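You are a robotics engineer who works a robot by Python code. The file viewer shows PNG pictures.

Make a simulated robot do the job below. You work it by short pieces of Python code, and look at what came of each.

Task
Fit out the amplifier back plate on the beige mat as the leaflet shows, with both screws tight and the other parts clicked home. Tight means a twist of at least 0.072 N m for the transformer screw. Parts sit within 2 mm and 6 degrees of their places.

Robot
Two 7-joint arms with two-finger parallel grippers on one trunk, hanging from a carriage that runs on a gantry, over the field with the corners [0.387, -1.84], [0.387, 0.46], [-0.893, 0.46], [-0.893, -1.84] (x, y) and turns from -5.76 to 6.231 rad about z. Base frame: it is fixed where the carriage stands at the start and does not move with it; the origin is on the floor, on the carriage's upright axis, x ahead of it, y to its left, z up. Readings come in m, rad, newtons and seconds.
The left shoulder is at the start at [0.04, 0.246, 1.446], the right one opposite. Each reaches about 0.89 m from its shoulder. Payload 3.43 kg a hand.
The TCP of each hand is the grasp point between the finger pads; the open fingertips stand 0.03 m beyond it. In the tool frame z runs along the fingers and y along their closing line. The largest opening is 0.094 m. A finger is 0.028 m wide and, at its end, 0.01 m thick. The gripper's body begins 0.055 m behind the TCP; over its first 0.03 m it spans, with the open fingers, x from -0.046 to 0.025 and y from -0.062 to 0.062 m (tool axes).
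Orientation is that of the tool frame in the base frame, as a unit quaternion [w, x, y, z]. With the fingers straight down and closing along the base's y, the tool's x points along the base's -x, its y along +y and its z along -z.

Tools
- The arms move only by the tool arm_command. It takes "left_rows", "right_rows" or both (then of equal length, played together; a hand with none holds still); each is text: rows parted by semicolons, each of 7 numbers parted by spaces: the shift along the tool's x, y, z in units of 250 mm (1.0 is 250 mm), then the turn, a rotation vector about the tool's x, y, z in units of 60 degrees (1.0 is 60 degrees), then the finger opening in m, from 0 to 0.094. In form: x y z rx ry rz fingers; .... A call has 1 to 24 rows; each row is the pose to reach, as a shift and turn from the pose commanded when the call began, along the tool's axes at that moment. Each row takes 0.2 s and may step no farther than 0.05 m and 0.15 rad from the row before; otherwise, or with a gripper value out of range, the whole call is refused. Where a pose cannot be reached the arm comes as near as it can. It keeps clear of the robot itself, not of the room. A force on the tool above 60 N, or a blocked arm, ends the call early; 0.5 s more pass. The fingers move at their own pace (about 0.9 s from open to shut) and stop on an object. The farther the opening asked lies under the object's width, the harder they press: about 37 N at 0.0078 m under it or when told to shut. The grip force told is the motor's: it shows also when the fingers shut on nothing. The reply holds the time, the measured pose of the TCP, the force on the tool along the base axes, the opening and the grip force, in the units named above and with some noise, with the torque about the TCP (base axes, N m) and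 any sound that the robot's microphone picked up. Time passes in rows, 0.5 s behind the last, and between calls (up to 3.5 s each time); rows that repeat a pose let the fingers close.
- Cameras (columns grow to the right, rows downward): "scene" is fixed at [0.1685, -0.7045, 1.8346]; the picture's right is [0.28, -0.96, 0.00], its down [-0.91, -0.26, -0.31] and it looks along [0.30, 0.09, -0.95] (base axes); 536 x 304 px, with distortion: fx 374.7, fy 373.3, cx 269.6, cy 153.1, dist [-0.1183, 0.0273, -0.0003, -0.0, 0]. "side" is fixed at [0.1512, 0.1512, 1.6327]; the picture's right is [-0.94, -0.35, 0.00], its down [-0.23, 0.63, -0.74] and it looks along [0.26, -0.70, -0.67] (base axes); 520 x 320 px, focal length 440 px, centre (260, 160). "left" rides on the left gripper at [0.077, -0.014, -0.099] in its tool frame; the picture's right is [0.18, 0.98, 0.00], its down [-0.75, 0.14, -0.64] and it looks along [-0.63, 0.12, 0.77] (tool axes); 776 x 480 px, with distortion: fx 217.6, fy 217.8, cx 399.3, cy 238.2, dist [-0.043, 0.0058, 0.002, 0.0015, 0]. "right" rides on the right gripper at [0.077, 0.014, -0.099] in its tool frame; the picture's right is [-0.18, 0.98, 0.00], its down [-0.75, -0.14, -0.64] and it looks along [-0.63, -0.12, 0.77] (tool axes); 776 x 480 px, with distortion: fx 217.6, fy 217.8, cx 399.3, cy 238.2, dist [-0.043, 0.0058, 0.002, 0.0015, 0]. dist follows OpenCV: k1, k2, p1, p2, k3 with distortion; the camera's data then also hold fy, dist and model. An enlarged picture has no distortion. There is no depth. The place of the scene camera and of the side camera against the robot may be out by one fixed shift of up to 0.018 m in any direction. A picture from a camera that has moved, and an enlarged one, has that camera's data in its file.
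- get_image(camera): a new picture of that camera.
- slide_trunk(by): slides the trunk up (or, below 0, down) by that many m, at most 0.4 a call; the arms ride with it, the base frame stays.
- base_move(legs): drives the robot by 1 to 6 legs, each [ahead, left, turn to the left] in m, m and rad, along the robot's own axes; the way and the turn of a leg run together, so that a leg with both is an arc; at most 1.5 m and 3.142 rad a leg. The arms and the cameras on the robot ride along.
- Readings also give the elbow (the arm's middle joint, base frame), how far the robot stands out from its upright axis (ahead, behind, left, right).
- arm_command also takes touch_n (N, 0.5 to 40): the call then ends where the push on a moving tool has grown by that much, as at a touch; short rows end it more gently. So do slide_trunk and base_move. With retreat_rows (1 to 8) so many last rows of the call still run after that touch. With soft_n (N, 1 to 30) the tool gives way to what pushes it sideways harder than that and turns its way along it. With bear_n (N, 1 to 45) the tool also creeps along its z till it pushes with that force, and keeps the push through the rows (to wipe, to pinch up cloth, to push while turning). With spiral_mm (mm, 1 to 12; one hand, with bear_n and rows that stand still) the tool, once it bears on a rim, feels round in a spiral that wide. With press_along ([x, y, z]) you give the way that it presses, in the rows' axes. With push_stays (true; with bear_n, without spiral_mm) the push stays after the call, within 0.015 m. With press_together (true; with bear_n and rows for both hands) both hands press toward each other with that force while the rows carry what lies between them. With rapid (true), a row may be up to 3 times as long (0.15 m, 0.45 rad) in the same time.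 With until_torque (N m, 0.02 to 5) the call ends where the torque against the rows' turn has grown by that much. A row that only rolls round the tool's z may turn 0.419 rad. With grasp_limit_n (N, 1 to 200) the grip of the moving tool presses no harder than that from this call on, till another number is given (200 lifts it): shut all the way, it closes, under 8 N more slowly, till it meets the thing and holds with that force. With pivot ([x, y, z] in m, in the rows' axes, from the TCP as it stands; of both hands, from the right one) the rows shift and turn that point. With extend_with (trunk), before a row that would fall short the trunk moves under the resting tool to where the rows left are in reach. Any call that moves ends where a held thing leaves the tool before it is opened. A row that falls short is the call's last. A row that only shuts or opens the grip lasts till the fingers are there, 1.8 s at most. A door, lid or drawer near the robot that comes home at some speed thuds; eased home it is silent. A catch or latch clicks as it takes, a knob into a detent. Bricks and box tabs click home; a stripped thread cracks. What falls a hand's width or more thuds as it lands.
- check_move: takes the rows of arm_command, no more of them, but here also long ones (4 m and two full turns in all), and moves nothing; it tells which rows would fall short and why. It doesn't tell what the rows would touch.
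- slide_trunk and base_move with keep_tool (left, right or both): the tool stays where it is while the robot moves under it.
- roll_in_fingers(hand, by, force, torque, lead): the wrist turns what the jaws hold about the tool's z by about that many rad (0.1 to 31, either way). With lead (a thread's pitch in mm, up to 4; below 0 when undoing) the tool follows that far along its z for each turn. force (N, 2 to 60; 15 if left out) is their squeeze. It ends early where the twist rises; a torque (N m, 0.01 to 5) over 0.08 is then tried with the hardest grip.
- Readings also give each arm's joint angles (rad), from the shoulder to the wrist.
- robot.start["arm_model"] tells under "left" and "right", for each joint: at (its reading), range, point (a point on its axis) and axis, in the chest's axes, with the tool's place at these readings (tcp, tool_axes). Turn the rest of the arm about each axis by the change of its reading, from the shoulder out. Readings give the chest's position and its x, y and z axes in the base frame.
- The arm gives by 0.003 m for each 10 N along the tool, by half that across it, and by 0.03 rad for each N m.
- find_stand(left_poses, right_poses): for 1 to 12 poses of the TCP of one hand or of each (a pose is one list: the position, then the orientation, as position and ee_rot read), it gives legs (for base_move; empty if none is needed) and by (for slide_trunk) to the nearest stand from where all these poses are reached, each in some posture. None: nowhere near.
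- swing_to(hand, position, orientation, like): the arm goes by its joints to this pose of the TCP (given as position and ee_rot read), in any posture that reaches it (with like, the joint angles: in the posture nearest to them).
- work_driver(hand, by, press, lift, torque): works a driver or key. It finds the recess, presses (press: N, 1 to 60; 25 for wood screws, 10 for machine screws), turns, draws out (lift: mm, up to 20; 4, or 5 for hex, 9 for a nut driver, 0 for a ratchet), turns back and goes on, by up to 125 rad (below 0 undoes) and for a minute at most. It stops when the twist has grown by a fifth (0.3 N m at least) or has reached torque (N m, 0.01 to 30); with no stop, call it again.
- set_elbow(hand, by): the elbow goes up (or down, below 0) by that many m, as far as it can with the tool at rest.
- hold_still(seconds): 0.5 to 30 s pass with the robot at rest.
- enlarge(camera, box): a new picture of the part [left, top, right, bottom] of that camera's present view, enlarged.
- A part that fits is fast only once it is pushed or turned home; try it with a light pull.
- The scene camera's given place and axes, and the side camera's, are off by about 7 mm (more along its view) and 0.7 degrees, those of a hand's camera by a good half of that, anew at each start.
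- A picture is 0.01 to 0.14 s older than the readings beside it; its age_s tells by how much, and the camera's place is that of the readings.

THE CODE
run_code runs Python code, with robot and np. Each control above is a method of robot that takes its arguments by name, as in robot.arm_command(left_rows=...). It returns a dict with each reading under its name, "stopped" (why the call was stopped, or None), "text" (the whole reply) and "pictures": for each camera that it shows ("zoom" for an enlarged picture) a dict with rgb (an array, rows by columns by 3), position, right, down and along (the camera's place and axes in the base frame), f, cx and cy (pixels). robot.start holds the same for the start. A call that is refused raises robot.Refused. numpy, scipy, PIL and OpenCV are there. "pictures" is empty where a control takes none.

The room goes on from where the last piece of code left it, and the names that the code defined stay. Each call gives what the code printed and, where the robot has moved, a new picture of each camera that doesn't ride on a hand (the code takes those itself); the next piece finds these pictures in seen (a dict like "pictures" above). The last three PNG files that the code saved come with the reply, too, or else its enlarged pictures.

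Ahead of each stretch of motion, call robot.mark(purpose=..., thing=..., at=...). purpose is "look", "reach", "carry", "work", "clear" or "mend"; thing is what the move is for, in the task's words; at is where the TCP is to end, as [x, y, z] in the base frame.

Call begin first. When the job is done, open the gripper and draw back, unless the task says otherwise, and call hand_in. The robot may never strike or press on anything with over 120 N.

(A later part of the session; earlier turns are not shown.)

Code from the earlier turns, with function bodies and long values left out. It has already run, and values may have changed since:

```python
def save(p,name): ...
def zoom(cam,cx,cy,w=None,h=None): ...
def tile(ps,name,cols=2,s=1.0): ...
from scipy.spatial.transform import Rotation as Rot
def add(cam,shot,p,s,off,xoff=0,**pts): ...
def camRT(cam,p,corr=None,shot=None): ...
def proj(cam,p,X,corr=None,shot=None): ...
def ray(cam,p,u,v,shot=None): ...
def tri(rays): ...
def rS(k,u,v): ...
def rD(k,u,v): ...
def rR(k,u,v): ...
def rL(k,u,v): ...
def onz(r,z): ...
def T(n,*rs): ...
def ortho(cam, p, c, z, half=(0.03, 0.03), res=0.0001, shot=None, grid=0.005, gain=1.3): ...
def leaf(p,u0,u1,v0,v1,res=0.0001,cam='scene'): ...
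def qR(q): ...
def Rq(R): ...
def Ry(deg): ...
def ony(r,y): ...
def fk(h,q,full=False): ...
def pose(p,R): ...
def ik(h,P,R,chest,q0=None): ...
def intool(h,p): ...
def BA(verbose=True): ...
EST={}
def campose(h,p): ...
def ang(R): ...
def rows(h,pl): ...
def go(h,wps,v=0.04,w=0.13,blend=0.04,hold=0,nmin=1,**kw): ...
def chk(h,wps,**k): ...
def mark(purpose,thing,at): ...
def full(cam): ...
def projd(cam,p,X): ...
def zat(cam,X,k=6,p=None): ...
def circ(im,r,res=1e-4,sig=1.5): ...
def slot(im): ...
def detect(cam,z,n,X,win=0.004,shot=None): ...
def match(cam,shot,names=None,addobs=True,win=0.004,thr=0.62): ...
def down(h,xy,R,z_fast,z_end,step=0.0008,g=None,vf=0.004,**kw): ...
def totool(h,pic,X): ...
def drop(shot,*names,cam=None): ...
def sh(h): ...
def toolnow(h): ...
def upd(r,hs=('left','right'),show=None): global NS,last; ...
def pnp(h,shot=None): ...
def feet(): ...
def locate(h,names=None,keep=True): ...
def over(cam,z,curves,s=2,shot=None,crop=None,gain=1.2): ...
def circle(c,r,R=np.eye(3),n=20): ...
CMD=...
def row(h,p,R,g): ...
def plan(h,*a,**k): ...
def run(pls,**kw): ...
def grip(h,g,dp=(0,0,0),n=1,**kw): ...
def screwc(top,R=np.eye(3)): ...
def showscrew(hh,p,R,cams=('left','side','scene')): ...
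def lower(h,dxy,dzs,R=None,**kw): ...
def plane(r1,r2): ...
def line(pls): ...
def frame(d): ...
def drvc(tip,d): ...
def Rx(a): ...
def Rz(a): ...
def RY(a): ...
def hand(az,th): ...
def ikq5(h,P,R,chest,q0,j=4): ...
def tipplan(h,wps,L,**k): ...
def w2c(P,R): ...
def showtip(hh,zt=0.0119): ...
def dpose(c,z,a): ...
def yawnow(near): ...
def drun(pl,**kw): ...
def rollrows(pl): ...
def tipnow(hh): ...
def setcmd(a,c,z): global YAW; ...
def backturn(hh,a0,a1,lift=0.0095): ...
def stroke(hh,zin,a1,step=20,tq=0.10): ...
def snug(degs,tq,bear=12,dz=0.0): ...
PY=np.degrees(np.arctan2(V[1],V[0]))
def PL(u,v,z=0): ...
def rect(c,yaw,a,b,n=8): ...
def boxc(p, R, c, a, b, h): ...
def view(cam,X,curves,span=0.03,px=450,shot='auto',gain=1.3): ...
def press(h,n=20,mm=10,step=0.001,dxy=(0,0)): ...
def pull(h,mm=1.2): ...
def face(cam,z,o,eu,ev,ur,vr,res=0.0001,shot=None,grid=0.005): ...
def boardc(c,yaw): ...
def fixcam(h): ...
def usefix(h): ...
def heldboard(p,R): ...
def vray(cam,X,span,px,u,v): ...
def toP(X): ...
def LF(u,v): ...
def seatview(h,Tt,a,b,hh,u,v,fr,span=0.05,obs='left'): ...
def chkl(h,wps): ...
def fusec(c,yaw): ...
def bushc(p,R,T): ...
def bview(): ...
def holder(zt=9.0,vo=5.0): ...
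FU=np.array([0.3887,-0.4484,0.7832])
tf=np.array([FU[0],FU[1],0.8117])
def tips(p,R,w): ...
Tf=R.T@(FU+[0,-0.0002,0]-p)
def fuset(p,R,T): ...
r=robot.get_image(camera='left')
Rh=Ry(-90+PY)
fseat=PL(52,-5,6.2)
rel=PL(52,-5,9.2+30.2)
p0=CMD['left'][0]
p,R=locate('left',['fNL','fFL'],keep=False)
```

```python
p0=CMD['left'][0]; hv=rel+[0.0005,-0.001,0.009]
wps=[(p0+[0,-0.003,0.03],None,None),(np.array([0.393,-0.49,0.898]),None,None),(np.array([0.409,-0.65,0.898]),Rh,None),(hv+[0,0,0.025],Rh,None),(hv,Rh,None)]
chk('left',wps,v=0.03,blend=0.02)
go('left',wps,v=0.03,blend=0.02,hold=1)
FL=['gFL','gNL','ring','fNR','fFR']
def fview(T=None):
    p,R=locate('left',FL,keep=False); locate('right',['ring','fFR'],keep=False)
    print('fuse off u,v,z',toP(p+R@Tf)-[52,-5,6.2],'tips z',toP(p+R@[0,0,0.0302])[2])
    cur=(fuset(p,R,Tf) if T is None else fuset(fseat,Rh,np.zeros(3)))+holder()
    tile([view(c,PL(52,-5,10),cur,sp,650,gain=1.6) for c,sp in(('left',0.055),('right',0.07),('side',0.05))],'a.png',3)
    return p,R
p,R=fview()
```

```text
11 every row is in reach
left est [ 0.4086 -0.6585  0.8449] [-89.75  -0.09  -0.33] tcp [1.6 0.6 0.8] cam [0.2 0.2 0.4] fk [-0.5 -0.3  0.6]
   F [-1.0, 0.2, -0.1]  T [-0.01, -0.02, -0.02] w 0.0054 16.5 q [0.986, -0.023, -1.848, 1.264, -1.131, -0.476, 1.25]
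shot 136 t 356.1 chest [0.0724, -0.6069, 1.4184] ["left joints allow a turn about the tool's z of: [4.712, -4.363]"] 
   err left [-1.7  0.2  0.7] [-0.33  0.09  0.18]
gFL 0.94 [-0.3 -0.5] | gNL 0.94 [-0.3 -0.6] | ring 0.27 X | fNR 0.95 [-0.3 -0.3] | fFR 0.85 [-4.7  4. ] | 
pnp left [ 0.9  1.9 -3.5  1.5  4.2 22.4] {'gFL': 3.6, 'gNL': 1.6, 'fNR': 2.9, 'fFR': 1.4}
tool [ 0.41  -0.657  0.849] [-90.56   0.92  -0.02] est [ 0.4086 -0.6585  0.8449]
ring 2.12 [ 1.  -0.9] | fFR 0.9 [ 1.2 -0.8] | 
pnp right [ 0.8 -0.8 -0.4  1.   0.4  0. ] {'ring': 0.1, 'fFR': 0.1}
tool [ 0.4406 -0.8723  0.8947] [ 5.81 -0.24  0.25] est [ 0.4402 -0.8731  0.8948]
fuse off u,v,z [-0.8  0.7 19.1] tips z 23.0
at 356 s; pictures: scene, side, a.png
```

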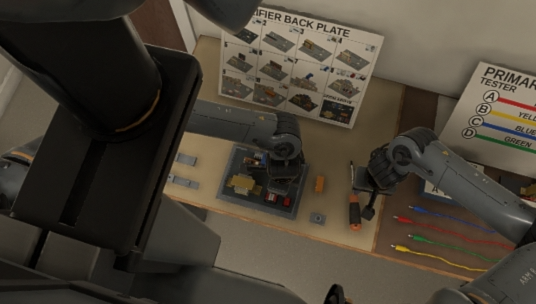

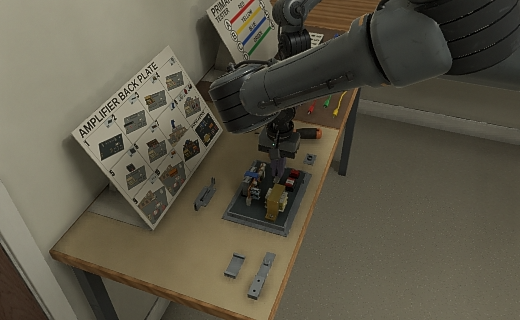

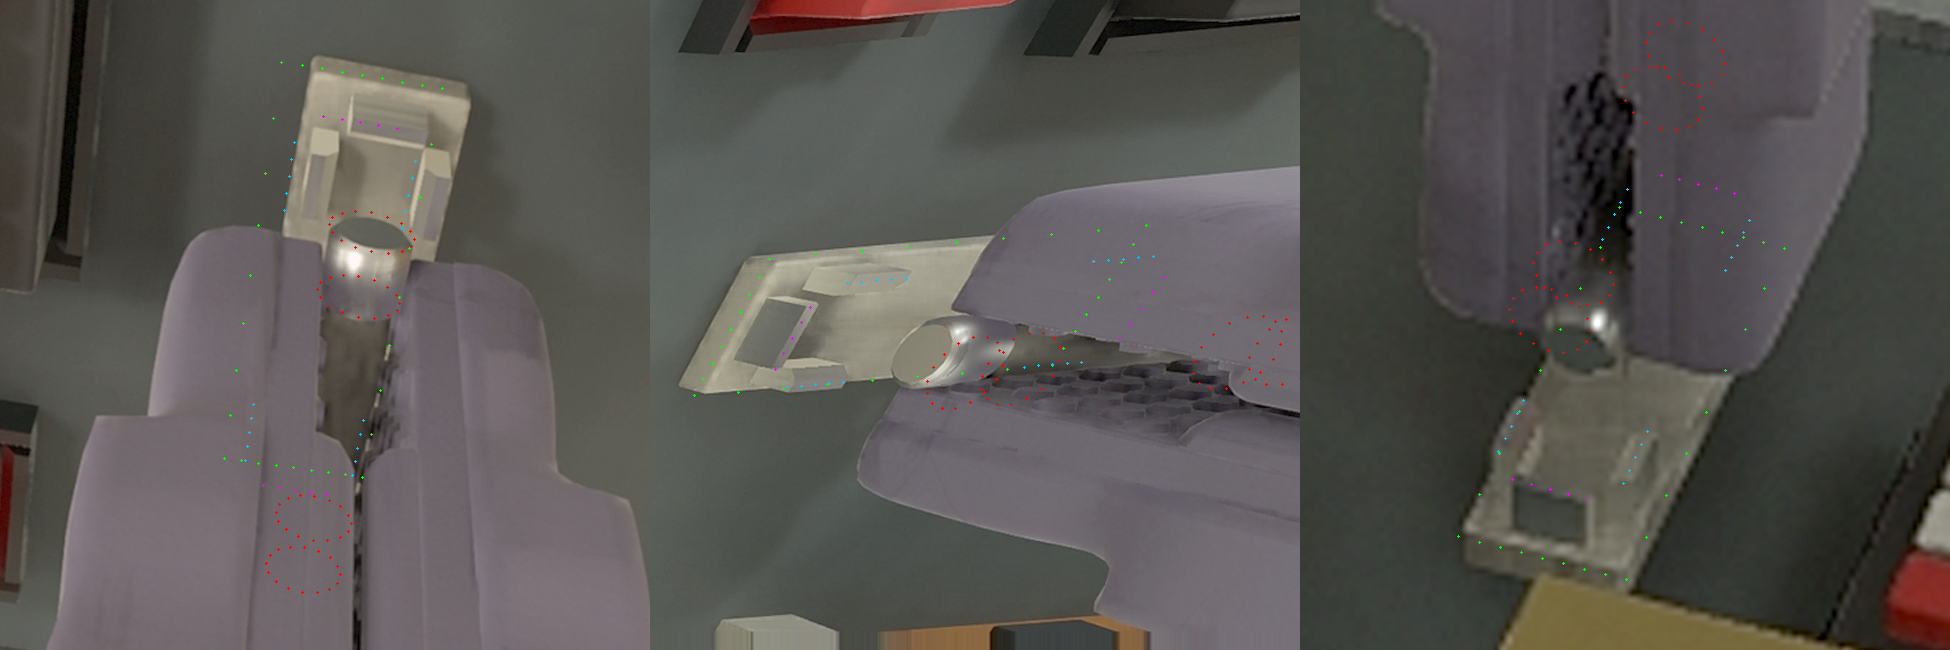

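```python
FL=['gFL','gNL','fNR']
p,R=fview()
```

```text
gFL 0.94 [-0.3 -0.5] | gNL 0.94 [-0.3 -0.6] | fNR 0.95 [-0.3 -0.3] | 
pnp left [ 0.1 -0.1  0.3  0.5  0.3 -0.1] {'gFL': 0.2, 'gNL': 0.4, 'fNR': 0.3}
tool [ 0.4089 -0.6583  0.8449] [-89.72  -0.05  -0.25] est [ 0.4086 -0.6585  0.8449]
ring 2.11 [ 1.  -0.9] | fFR 0.9 [ 1.2 -0.8] | 
pnp right [ 0.8 -0.8 -0.4  1.   0.4  0. ] {'ring': 0.1, 'fFR': 0.1}
tool [ 0.4406 -0.8723  0.8947] [ 5.81 -0.24  0.25] est [ 0.4402 -0.8731  0.8948]
fuse off u,v,z [ 0.6 -0.9 15.1] tips z 19.0
at 356 s; pictures: a.png
```

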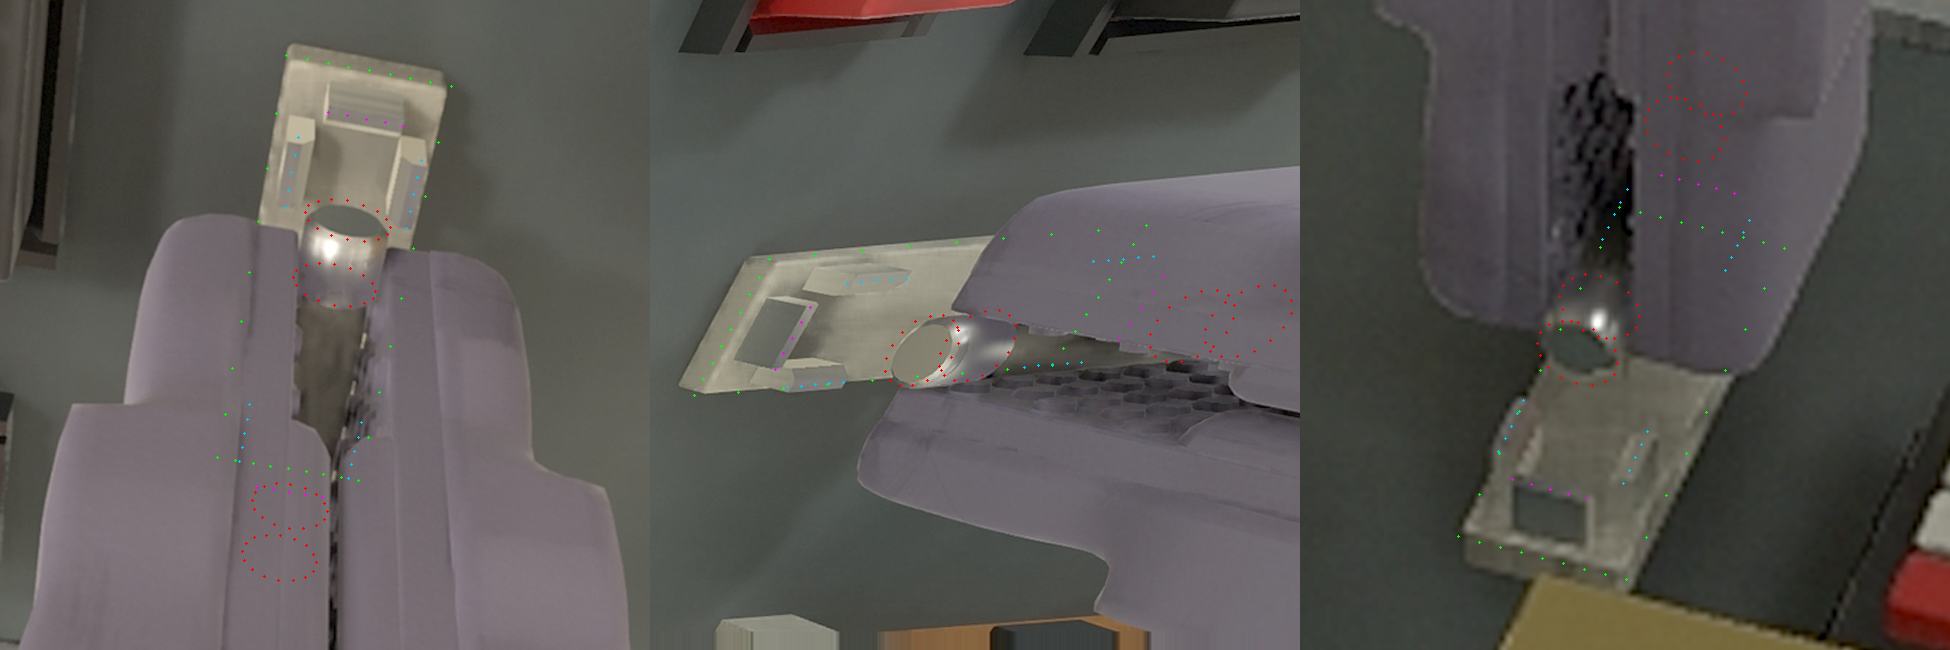

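```python
lower('left',(0.0007,0.0008),[0.003,0.0055,0.007,0.0078,0.0086,0.0092],touch_n=2)
p,R=fview()
```

```text
left est [ 0.41   -0.6577  0.835 ] [-89.81  -0.06  -0.29] tcp [0.8 0.1 1.5] cam [ 0.4  0.2 -1.2] fk [-0.5  0.   0.9]
   F [0.0, -0.9, -1.4]  T [0.01, -0.02, 0.03] w 0.0054 16.4 q [0.974, -0.03, -1.859, 1.23, -1.108, -0.471, 1.222]
shot 137 t 357.7 chest [0.0725, -0.6069, 1.4184] ["left joints allow a turn about the tool's z of: [4.712, -4.363]"] 
   err left [-1.   0.3  0.1] [-0.29  0.06  0.13]
gFL 0.92 [0.3 2.4] | gNL 0.92 [0.6 2.5] | fNR 0.91 [0.8 2.1] | 
pnp left [-0.2  1.3 -0.7 -0.3  0.1 -1.3] {'gFL': 0.6, 'gNL': 0.0, 'fNR': 0.5}
tool [ 0.4103 -0.6581  0.8352] [-89.72   0.01  -0.32] est [ 0.41   -0.6577  0.835 ]
ring 2.13 [ 1.1 -0.9] | fFR 0.89 [ 1.3 -0.8] | 
pnp right [ 0.8 -0.8 -0.5  1.1  0.4  0. ] {'ring': 0.1, 'fFR': 0.1}
tool [ 0.4405 -0.8725  0.8947] [ 5.81 -0.25  0.25] est [ 0.4404 -0.8732  0.8948]
fuse off u,v,z [0.4 0.5 5.3] tips z 9.2
at 358 s; pictures: scene, side, a.png
```

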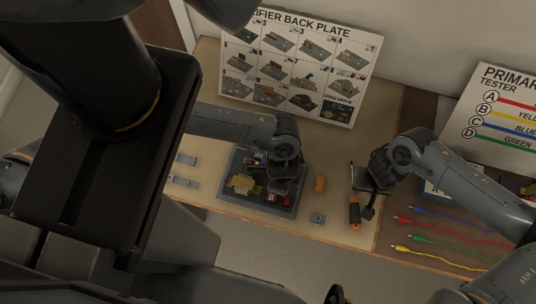

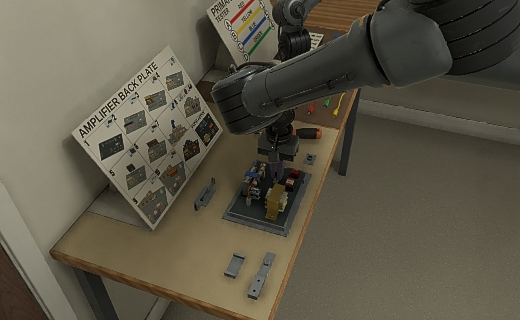

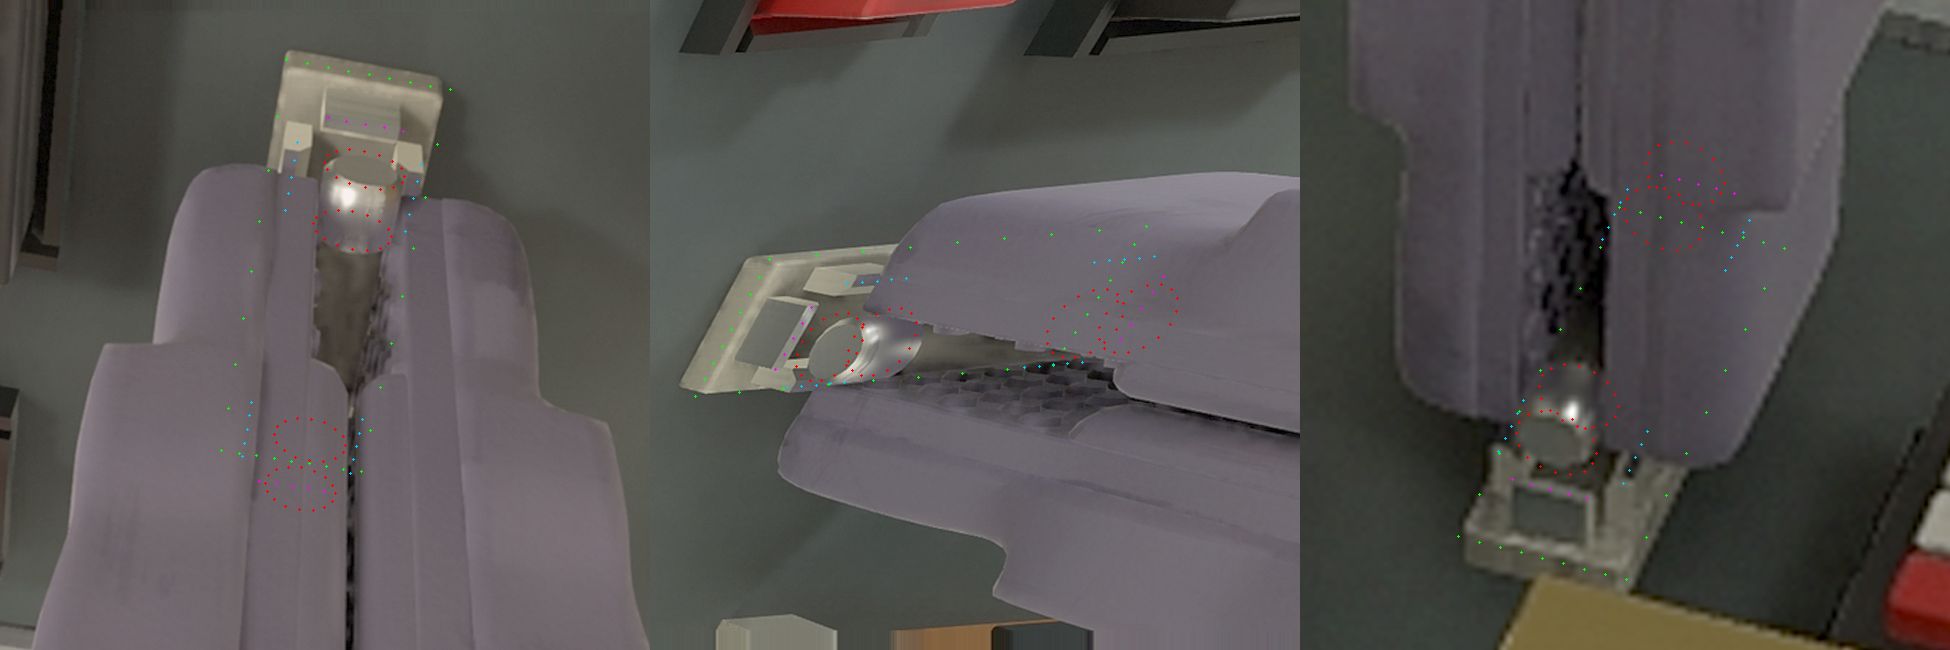

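```python
lower('left',(-0.0005,0.0002),list(np.arange(0.0005,0.0066,0.0005)),touch_n=3)
p,R=fview()
```

```text
left est [ 0.409  -0.6568  0.8349] [-89.82  -0.06  -0.29] tcp [0.2 1.  1.6] cam [ 0.1 -0.2 -0.3] fk [-0.4 -0.3  0.3]
   F [0.5, 0.0, 0.2]  T [0.01, -0.02, -0.07] w 0.0054 16.3 q [0.972, -0.028, -1.859, 1.232, -1.107, -0.473, 1.22]
shot 138 t 359.0 chest [0.0725, -0.6069, 1.4183] ["left joints allow a turn about the tool's z of: [4.712, -4.363]", "stopped in row 4 (left hand): the force on the tool changed by as much as was asked; the commanded pose now lies on the row's line, as far along as the tool got"] 
   err left [-1.5  1.   0. ] [-0.29  0.06  0.12]
gFL 0.93 [-0.4  0.4] | gNL 0.94 [-0.4  0.4] | fNR 0.92 [-0.4  0.5] | 
pnp left [ 0.2  0.4  0.4 -0.   0.3 -0.2] {'gFL': 0.1, 'gNL': 0.1, 'fNR': 0.2}
tool [ 0.4093 -0.6575  0.8345] [-89.71   0.08  -0.3 ] est [ 0.409  -0.6568  0.8349]
ring 2.09 [ 1.1 -0.9] | fFR 0.9 [ 1.3 -0.9] | 
pnp right [ 0.8 -0.8 -0.5  0.9  0.8 -0.2] {'ring': 0.0, 'fFR': 0.1}
tool [ 0.4406 -0.8723  0.8946] [ 5.83 -0.24  0.26] est [ 0.4405 -0.8731  0.8948]
fuse off u,v,z [-0.3 -0.4  4.6] tips z 8.5
at 359 s; pictures: scene, side, a.png
```

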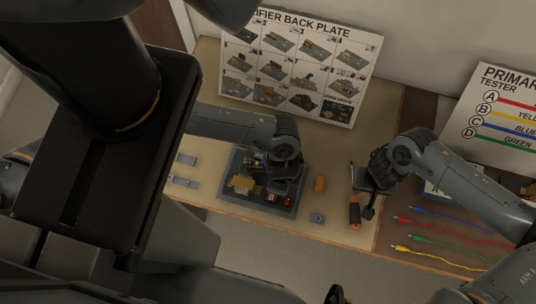

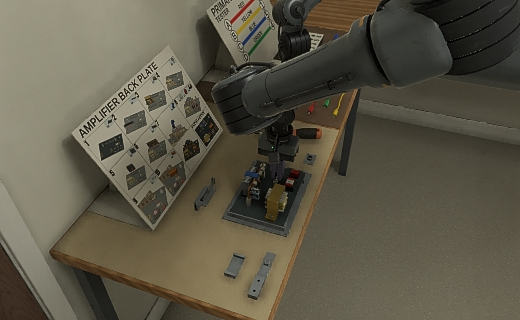

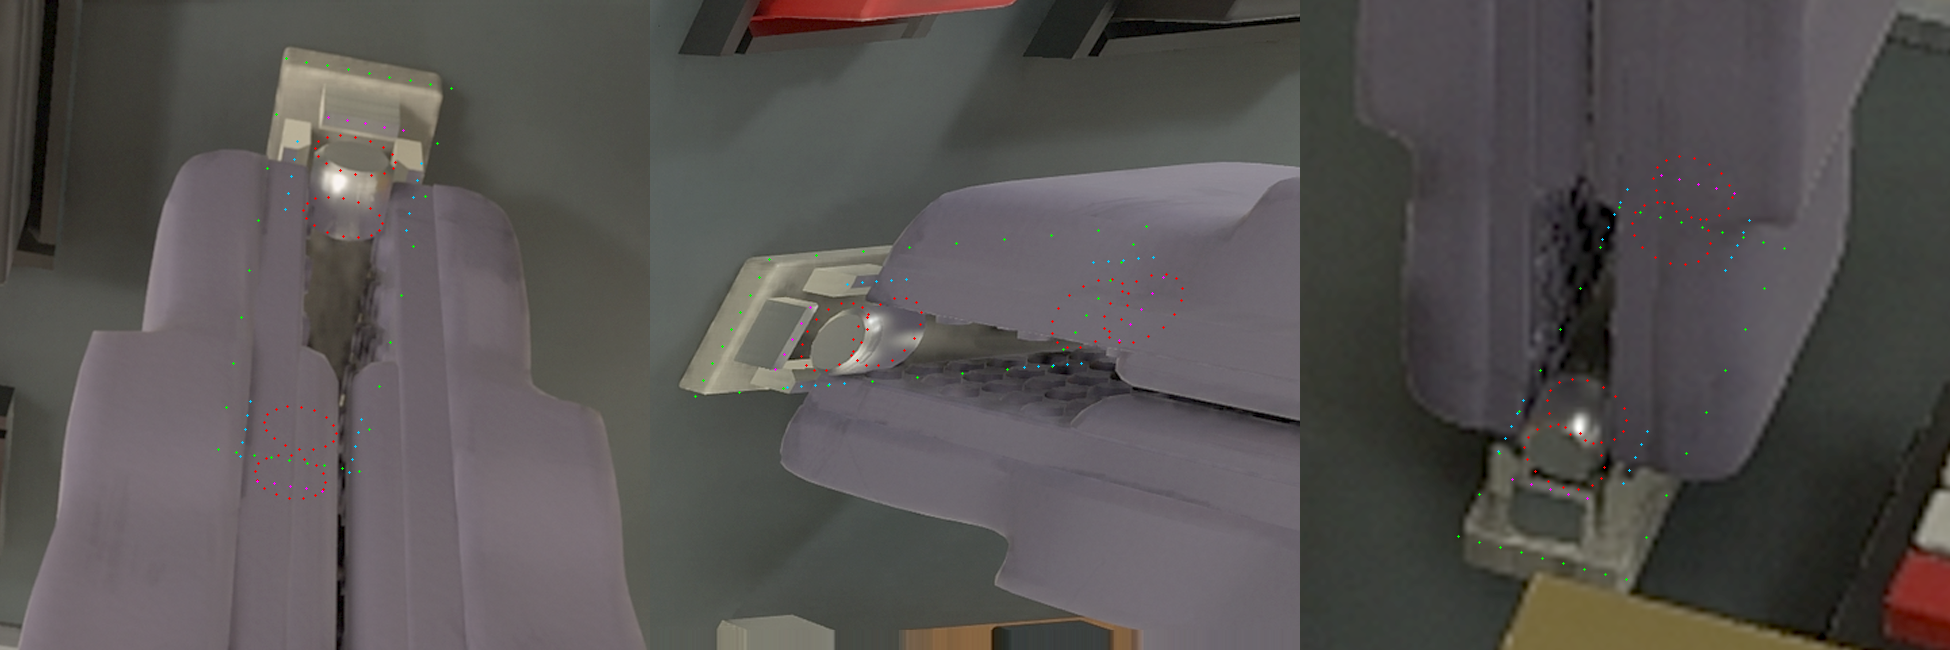

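```python
ztouch=EST['left'][0][2]
grip('left',0.0125,dp=(0,0,0.0002),n=2)
p,R=fview(1)
```

```text
left est [ 0.4091 -0.6568  0.835 ] [-89.81  -0.06  -0.29] tcp [0.2 1.  1.4] cam [-0.1 -0.2 -0.5] fk [-0.5 -0.3  0.2]
   F [0.2, -0.5, -0.3]  T [0.01, -0.02, 0.02] w 0.0121 0.1 q [0.972, -0.028, -1.859, 1.232, -1.107, -0.473, 1.22]
shot 139 t 360.1 chest [0.0725, -0.6069, 1.4184] ["left joints allow a turn about the tool's z of: [4.712, -4.363]"] 
   err left [-1.4  1.  -0. ] [-0.29  0.06  0.12]
gFL 0.92 [-0.5  0.4] | gNL 0.93 [-0.4  0.4] | fNR 0.93 [-0.4  0.5] | 
pnp left [ 0.3  0.4  0.3  0.1  0.3 -0.3] {'gFL': 0.3, 'gNL': 0.3, 'fNR': 0.3}
tool [ 0.4094 -0.6573  0.8346] [-89.69   0.08  -0.29] est [ 0.4091 -0.6568  0.835 ]
ring 2.12 [ 1.1 -0.9] | fFR 0.9 [ 1.3 -0.8] | 
pnp right [ 0.8 -0.8 -0.5  1.1  0.4  0. ] {'ring': 0.1, 'fFR': 0.1}
tool [ 0.4405 -0.8723  0.8947] [ 5.81 -0.25  0.25] est [ 0.4406 -0.8731  0.8949]
fuse off u,v,z [-0.4 -0.3  4.7] tips z 8.6
at 360 s; pictures: scene, side, a.png
```

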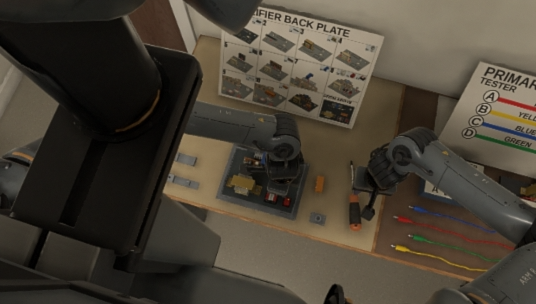

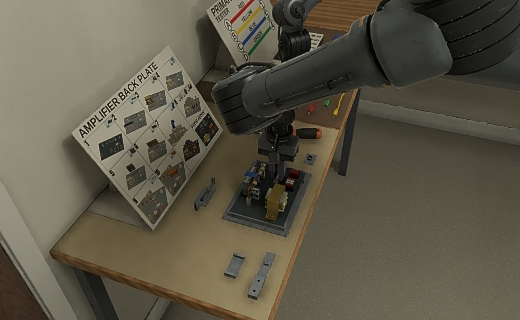

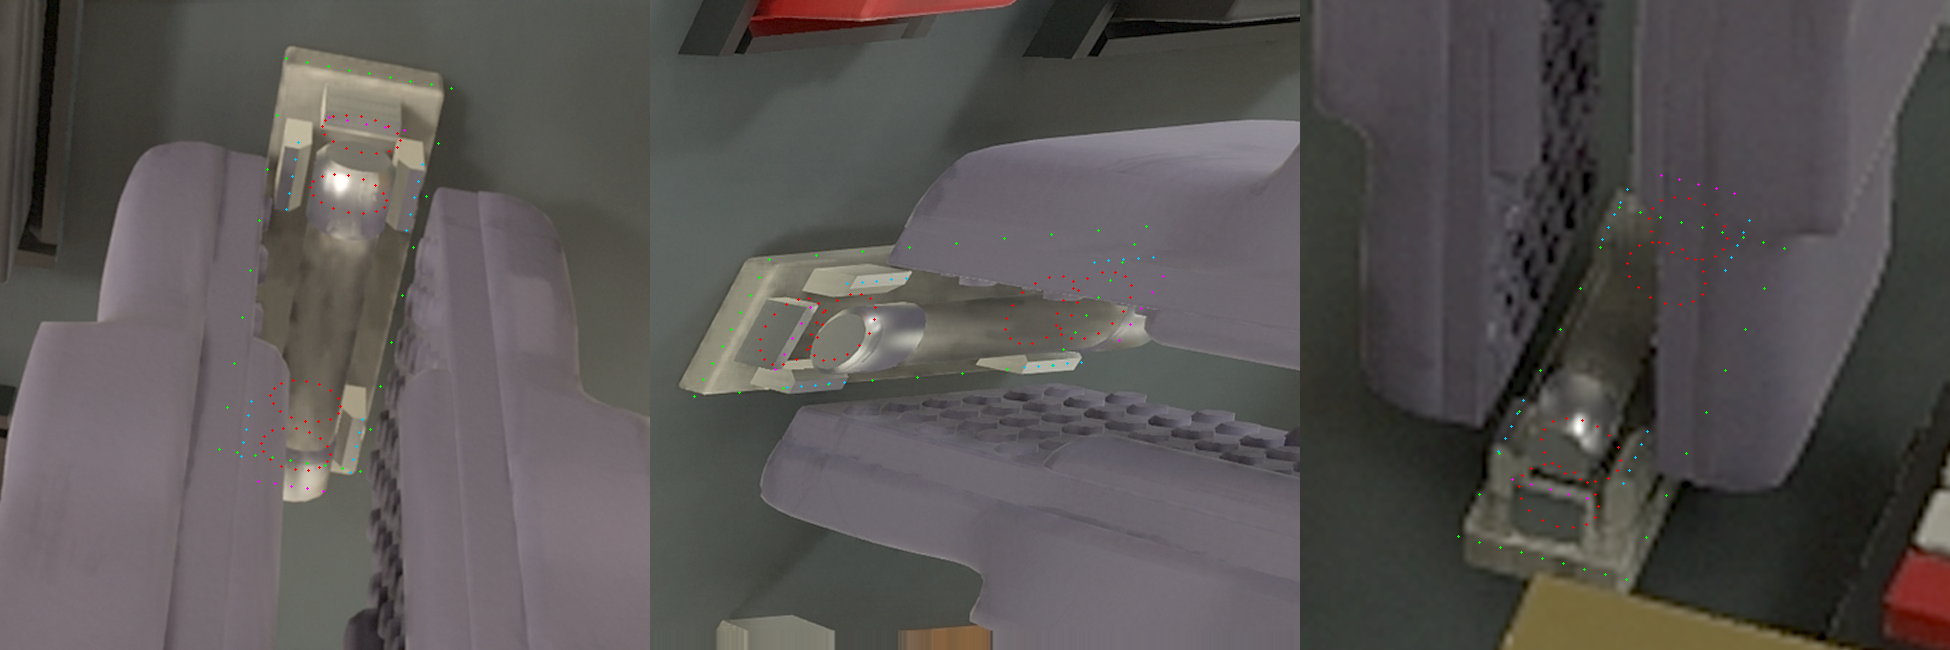

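```python
mark('work','fuse',PL(52,-5,9.4+30.2))
p0,R0=CMD['left']
run({'left':[(p0+[0,0,0.005],R0,0.0125),(p0+[0,0,0.009],R0,0.0125),(p0+[0,0,0.009],R0,0.0)]},grasp_limit_n=35)
p,R=fview(1)
```

```text
left est [ 0.4097 -0.6573  0.8438] [-89.83  -0.03  -0.29] tcp [-0.3  0.2  0.7] cam [ 0.7  0.4 -1. ] fk [-1.  -0.2  0.7]
   F [-0.4, 0.1, -0.8]  T [-0.05, 0.0, -0.03] w 0.0001 27.1 q [0.984, -0.021, -1.847, 1.262, -1.131, -0.478, 1.243]
shot 140 t 361.4 chest [0.0725, -0.6069, 1.4184] ["left joints allow a turn about the tool's z of: [4.712, -4.363]"] 
   err left [-0.8  0.4 -0.2] [-0.29  0.03  0.1 ]
gFL 0.93 [1.  1.4] | gNL 0.93 [1.2 1.5] | fNR 0.95 [1.3 1.3] | 
pnp left [-0.9  0.7 -0.4 -0.1 -0.5 -0.8] {'gFL': 0.4, 'gNL': 0.1, 'fNR': 0.4}
tool [ 0.4095 -0.6574  0.8436] [-89.79   0.06  -0.3 ] est [ 0.4097 -0.6573  0.8438]
ring 2.14 [ 1.1 -0.9] | fFR 0.89 [ 1.2 -0.9] | 
pnp right [ 0.7 -0.8 -0.6  0.9  0.6 -0.1] {'ring': 0.0, 'fFR': 0.1}
tool [ 0.4406 -0.8724  0.8947] [ 5.82 -0.24  0.26] est [ 0.4407 -0.8731  0.895 ]
fuse off u,v,z [-0.3 -0.2 13.8] tips z 17.7
at 361 s; pictures: scene, side, a.png
```

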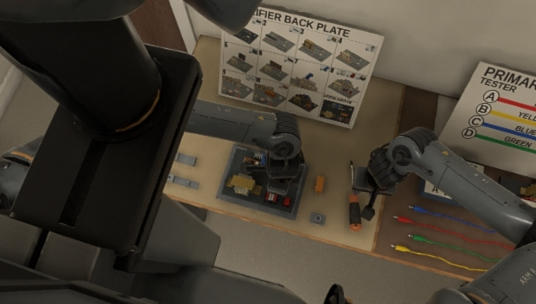

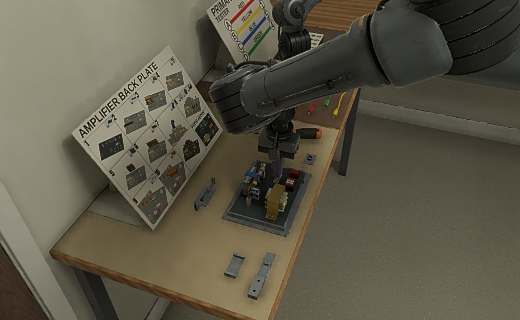

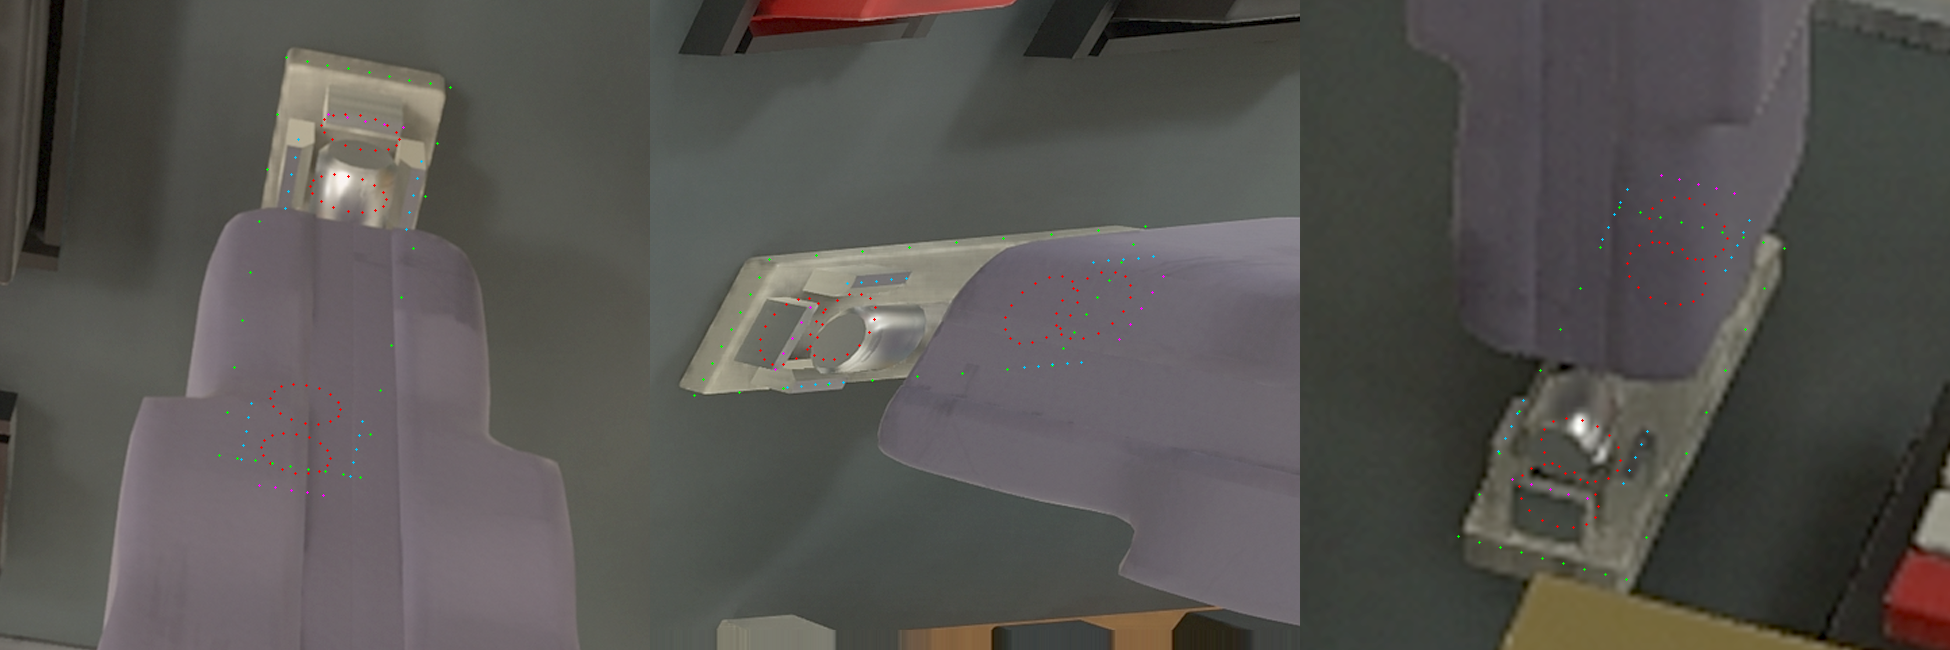

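```python
lower('left',(0.0001,-0.0002),[0.0015]+list(np.arange(0.0025,0.016,0.0008)),touch_n=18)
p,R=fview(1)
```

```text
left est [ 0.4116 -0.6574  0.8349] [-89.84   0.02  -0.19] tcp [0.1 0.3 0.7] cam [-0.6 -0.  -0.3] fk [-0.6 -0.2  0.2]
   F [-1.1, 2.1, 17.9]  T [0.12, 0.06, -0.02] w 0.0001 26.9 q [0.969, -0.031, -1.854, 1.223, -1.108, -0.476, 1.215]
shot 141 t 365.2 chest [0.0729, -0.6067, 1.4185] ["left joints allow a turn about the tool's z of: [4.712, -4.363]", 'heard: snap'] 
   err left [1.  0.6 6.1] [-0.19 -0.02  0.09]
gFL 0.93 [-0.4  0.5] | gNL 0.93 [-0.4  0.4] | fNR 0.9 [-0.4  0.5] | 
pnp left [ 0.2  0.4  0.3 -0.1  0.3 -0. ] {'gFL': 0.1, 'gNL': 0.3, 'fNR': 0.2}
tool [ 0.4113 -0.6579  0.8346] [-89.75   0.03  -0.21] est [ 0.4116 -0.6574  0.8349]
ring 2.15 [ 0.  -0.5] | fFR 0.89 [-0.3 -0.5] | 
pnp right [ 0.3  0.2 -0.3  0.1 -0.2  0.7] {'ring': 0.1, 'fFR': 0.1}
tool [ 0.4412 -0.872   0.8946] [ 5.8  -0.15  0.23] est [ 0.4411 -0.8727  0.8947]
fuse off u,v,z [0.1 1.6 4.7] tips z 8.6
at 365 s; pictures: scene, side, a.png
```

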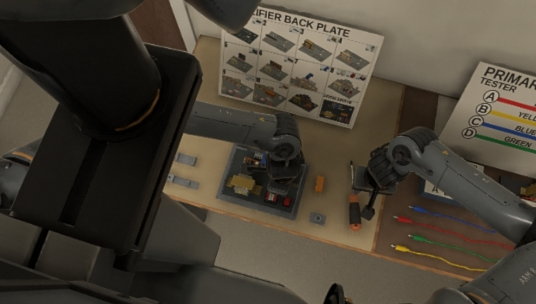

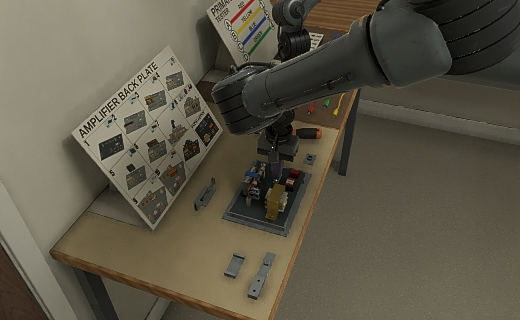

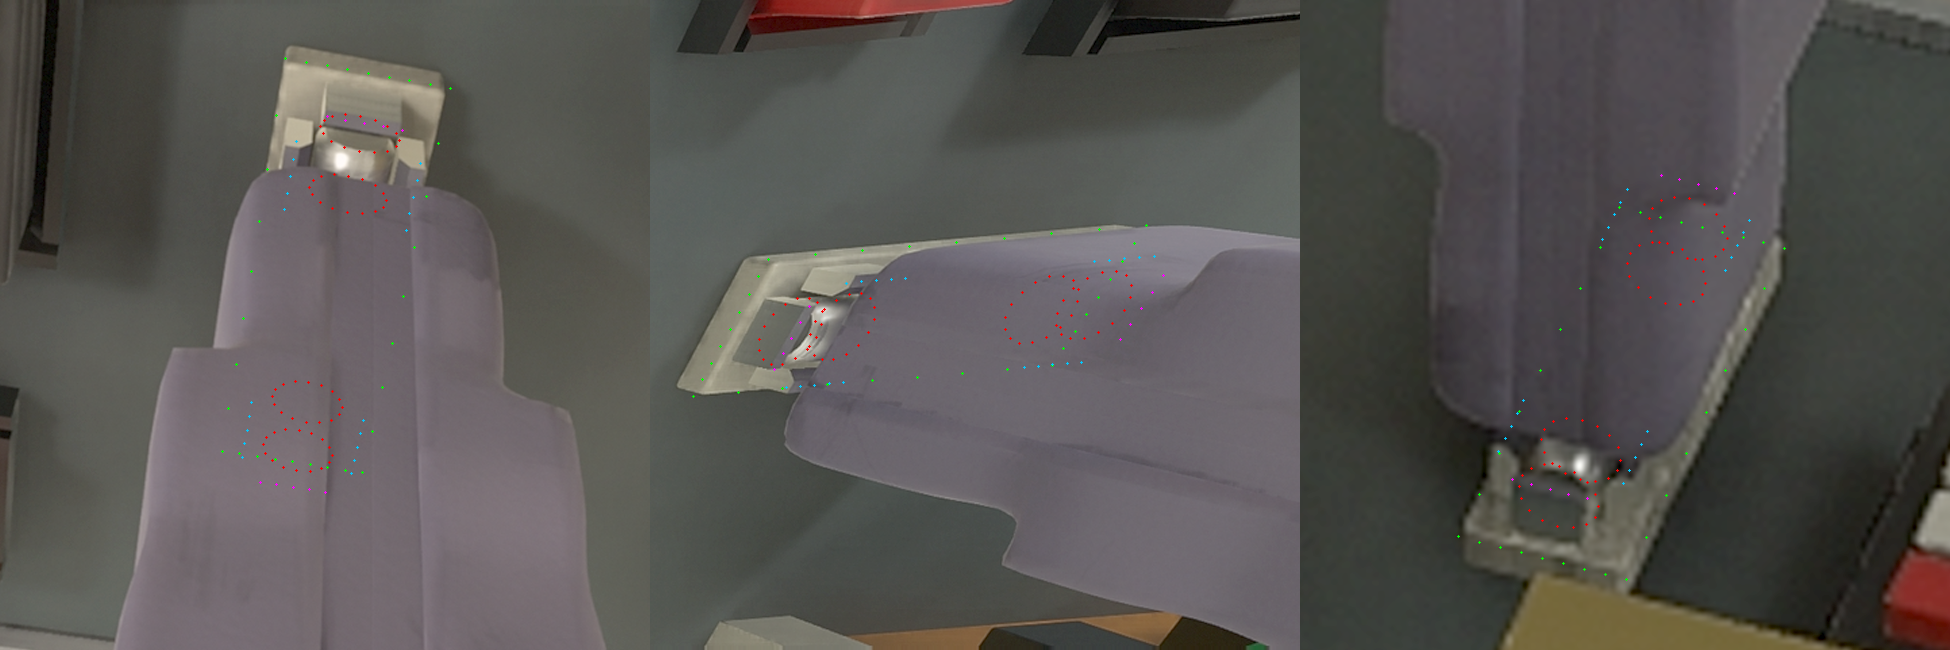

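```python
WL=np.array([0.42,-0.43,0.93])
mark('clear','fuse',WL)
p0=CMD['left'][0]
wps=[(p0+[0,0,0.05],None,None),(np.array([0.409,-0.635,0.91]),None,0.012),(WL,Ry(-35),0.04)]
chk('left',wps,v=0.035,blend=0.025)
go('left',wps,v=0.035,blend=0.025)
locate('left',['fFL','fNL','gFL','gNL'],keep=False); locate('right',['ring','fFR'],keep=False)
cur=fuset(fseat,Rh,np.zeros(3))
tile([view(c,PL(52,-5,6),cur,sp,650,gain=1.4) for c,sp in(('left',0.055),('right',0.06),('scene',0.05))],'a.png',3)
CO=np.array([0.448,-0.762,0.794]); COY=5.7
cur=[rect(CO,COY,0.044,0.0175),rect(CO-[0,0,0.014],COY,0.044,0.0175)]
tile([view(c,CO,cur,sp,650,gain=1.4) for c,sp in(('left',0.08),('right',0.08),('scene',0.06))],'b.png',3)
```

```text
11 every row is in reach
left est [ 0.4164 -0.431   0.9302] [-34.9    0.18  -0.54] tcp [0.4 0.4 0.8] cam [-0.   0.3 -0.5] fk [-1.  -0.6  0.3]
   F [-0.2, -1.1, 1.0]  T [0.0, 0.0, -0.01] w 0.04 0.0 q [1.129, 0.688, -1.775, 1.911, -1.199, -0.478, 2.11]
shot 142 t 367.9 chest [0.0725, -0.607, 1.4189] ["left joints allow a turn about the tool's z of: [5.411, -0.873]"] 
   err left [-3.6 -1.   0.2] [-0.54 -0.18  0.1 ]
fFL 0.89 [-0.5  0.4] | fNL 0.93 [-0.2  0.4] | gFL 0.89 [-0.4  1. ] | gNL 0.88 [-0.3  0.9] | 
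pnp left [-0.1  0.3 -0.1 -0.5  0.1 -0.4] {'fFL': 0.1, 'fNL': 0.1, 'gFL': 0.2, 'gNL': 0.1}
tool [ 0.4165 -0.4309  0.9301] [-34.82   0.21  -0.55] est [ 0.4164 -0.431   0.9302]
ring 2.14 [ 1.  -0.9] | fFR 0.88 [ 0.8 -1.1] | 
pnp right [ 0.5 -0.5 -0.8  0.6  0.9 -0.1] {'ring': 0.0, 'fFR': 0.1}
tool [ 0.4404 -0.8725  0.8944] [ 5.8  -0.18  0.28] est [ 0.4407 -0.8733  0.895 ]
at 368 s; pictures: scene, side, a.png, b.png
```

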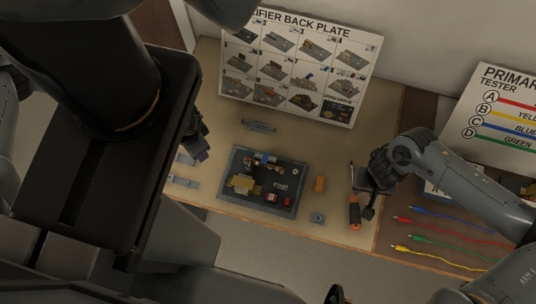

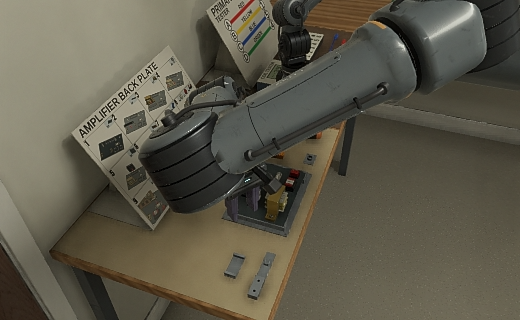

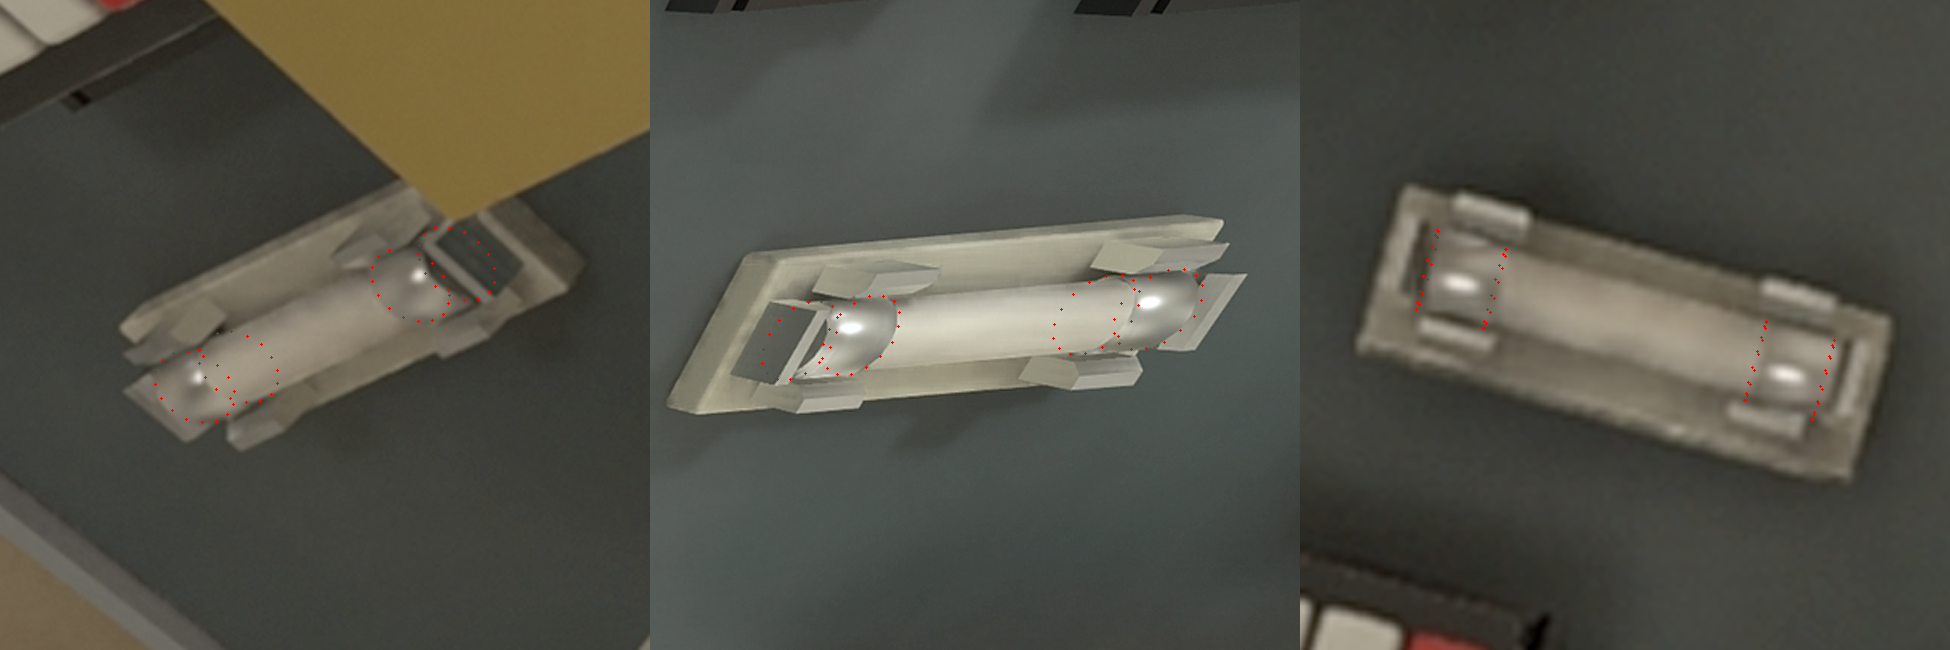

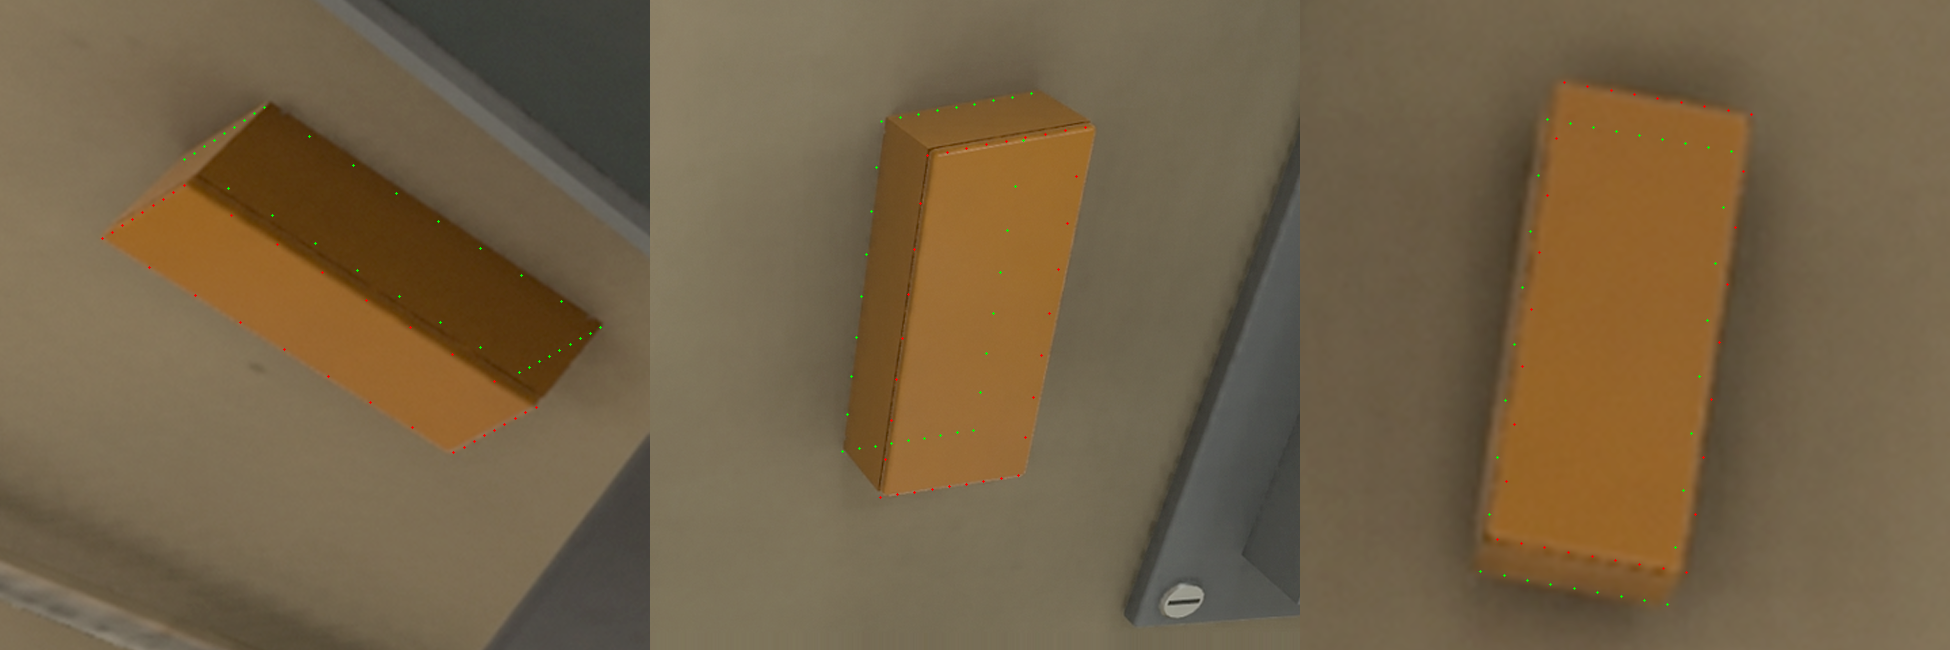

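```python
CO=np.array([0.448,-0.7616,0.794]); COY=5.5; Rc=Ry(COY-0.1); tc=np.array([CO[0],CO[1],0.8145])
Rs=Ry(90+PY)
chkl('right',[(tc+[0,0,0.05],Rc),(tc,Rc),(tc+[0,0,0.05],Rc),(PL(90,0,85),Ry(60)),(PL(52,-5,70),Rs),(PL(52,-5,30),Rs)])
mark('reach','fuse cover',tc)
wps=[(tc+[0,-0.004,0.05],Rc,0.03),(tc+[0,0,0.014],Rc,0.03)]
go('right',wps,v=0.03,blend=0.025,hold=1)
FR=['fNR','ring','fFR','gNL','gFL','fNL']
p,R=locate('right',FR,keep=False); print((p-tc)*1e3)
cur=[rect(CO,COY,0.044,0.0175),rect(CO-[0,0,0.014],COY,0.044,0.0175)]
tile([view(c,CO,cur,sp,650,gain=1.4) for c,sp in(('right',0.07),('scene',0.07))],'a.png',2)
```

```text
every row is in reach
right est [ 0.4493 -0.7648  0.8293] [ 5.84 -0.26  0.23] tcp [ 0.1  0.6 -1.7] cam [0.5 0.4 0.4] fk [-1.2 -0.4  0.5]
   F [0.4, -0.2, 0.3]  T [-0.06, -0.03, 0.01] w 0.0299 0.1 q [0.894, 0.571, -1.669, 1.524, -1.038, -0.525, 2.318]
shot 143 t 369.6 chest [0.0726, -0.607, 1.4183] ["right joints allow a turn about the tool's z of: [4.014, -5.76]"] 
   err right [ 1.3 -3.2  0.8] [0.24 0.26 0.44]
ring 2.03 [0.5 0.1] | fFR 0.29 X | gFL 0.88 [0.5 0.2] | 
pnp right [-0.2 -0.6 -0.   0.1 -0.5  0.2] {'ring': 0.3, 'gFL': 0.3}
tool [ 0.4493 -0.7647  0.8293] [ 5.78 -0.29  0.21] est [ 0.4493 -0.7648  0.8293]
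[ 1.3454 -3.0721 14.8393]
at 370 s; pictures: scene, side, a.png
```

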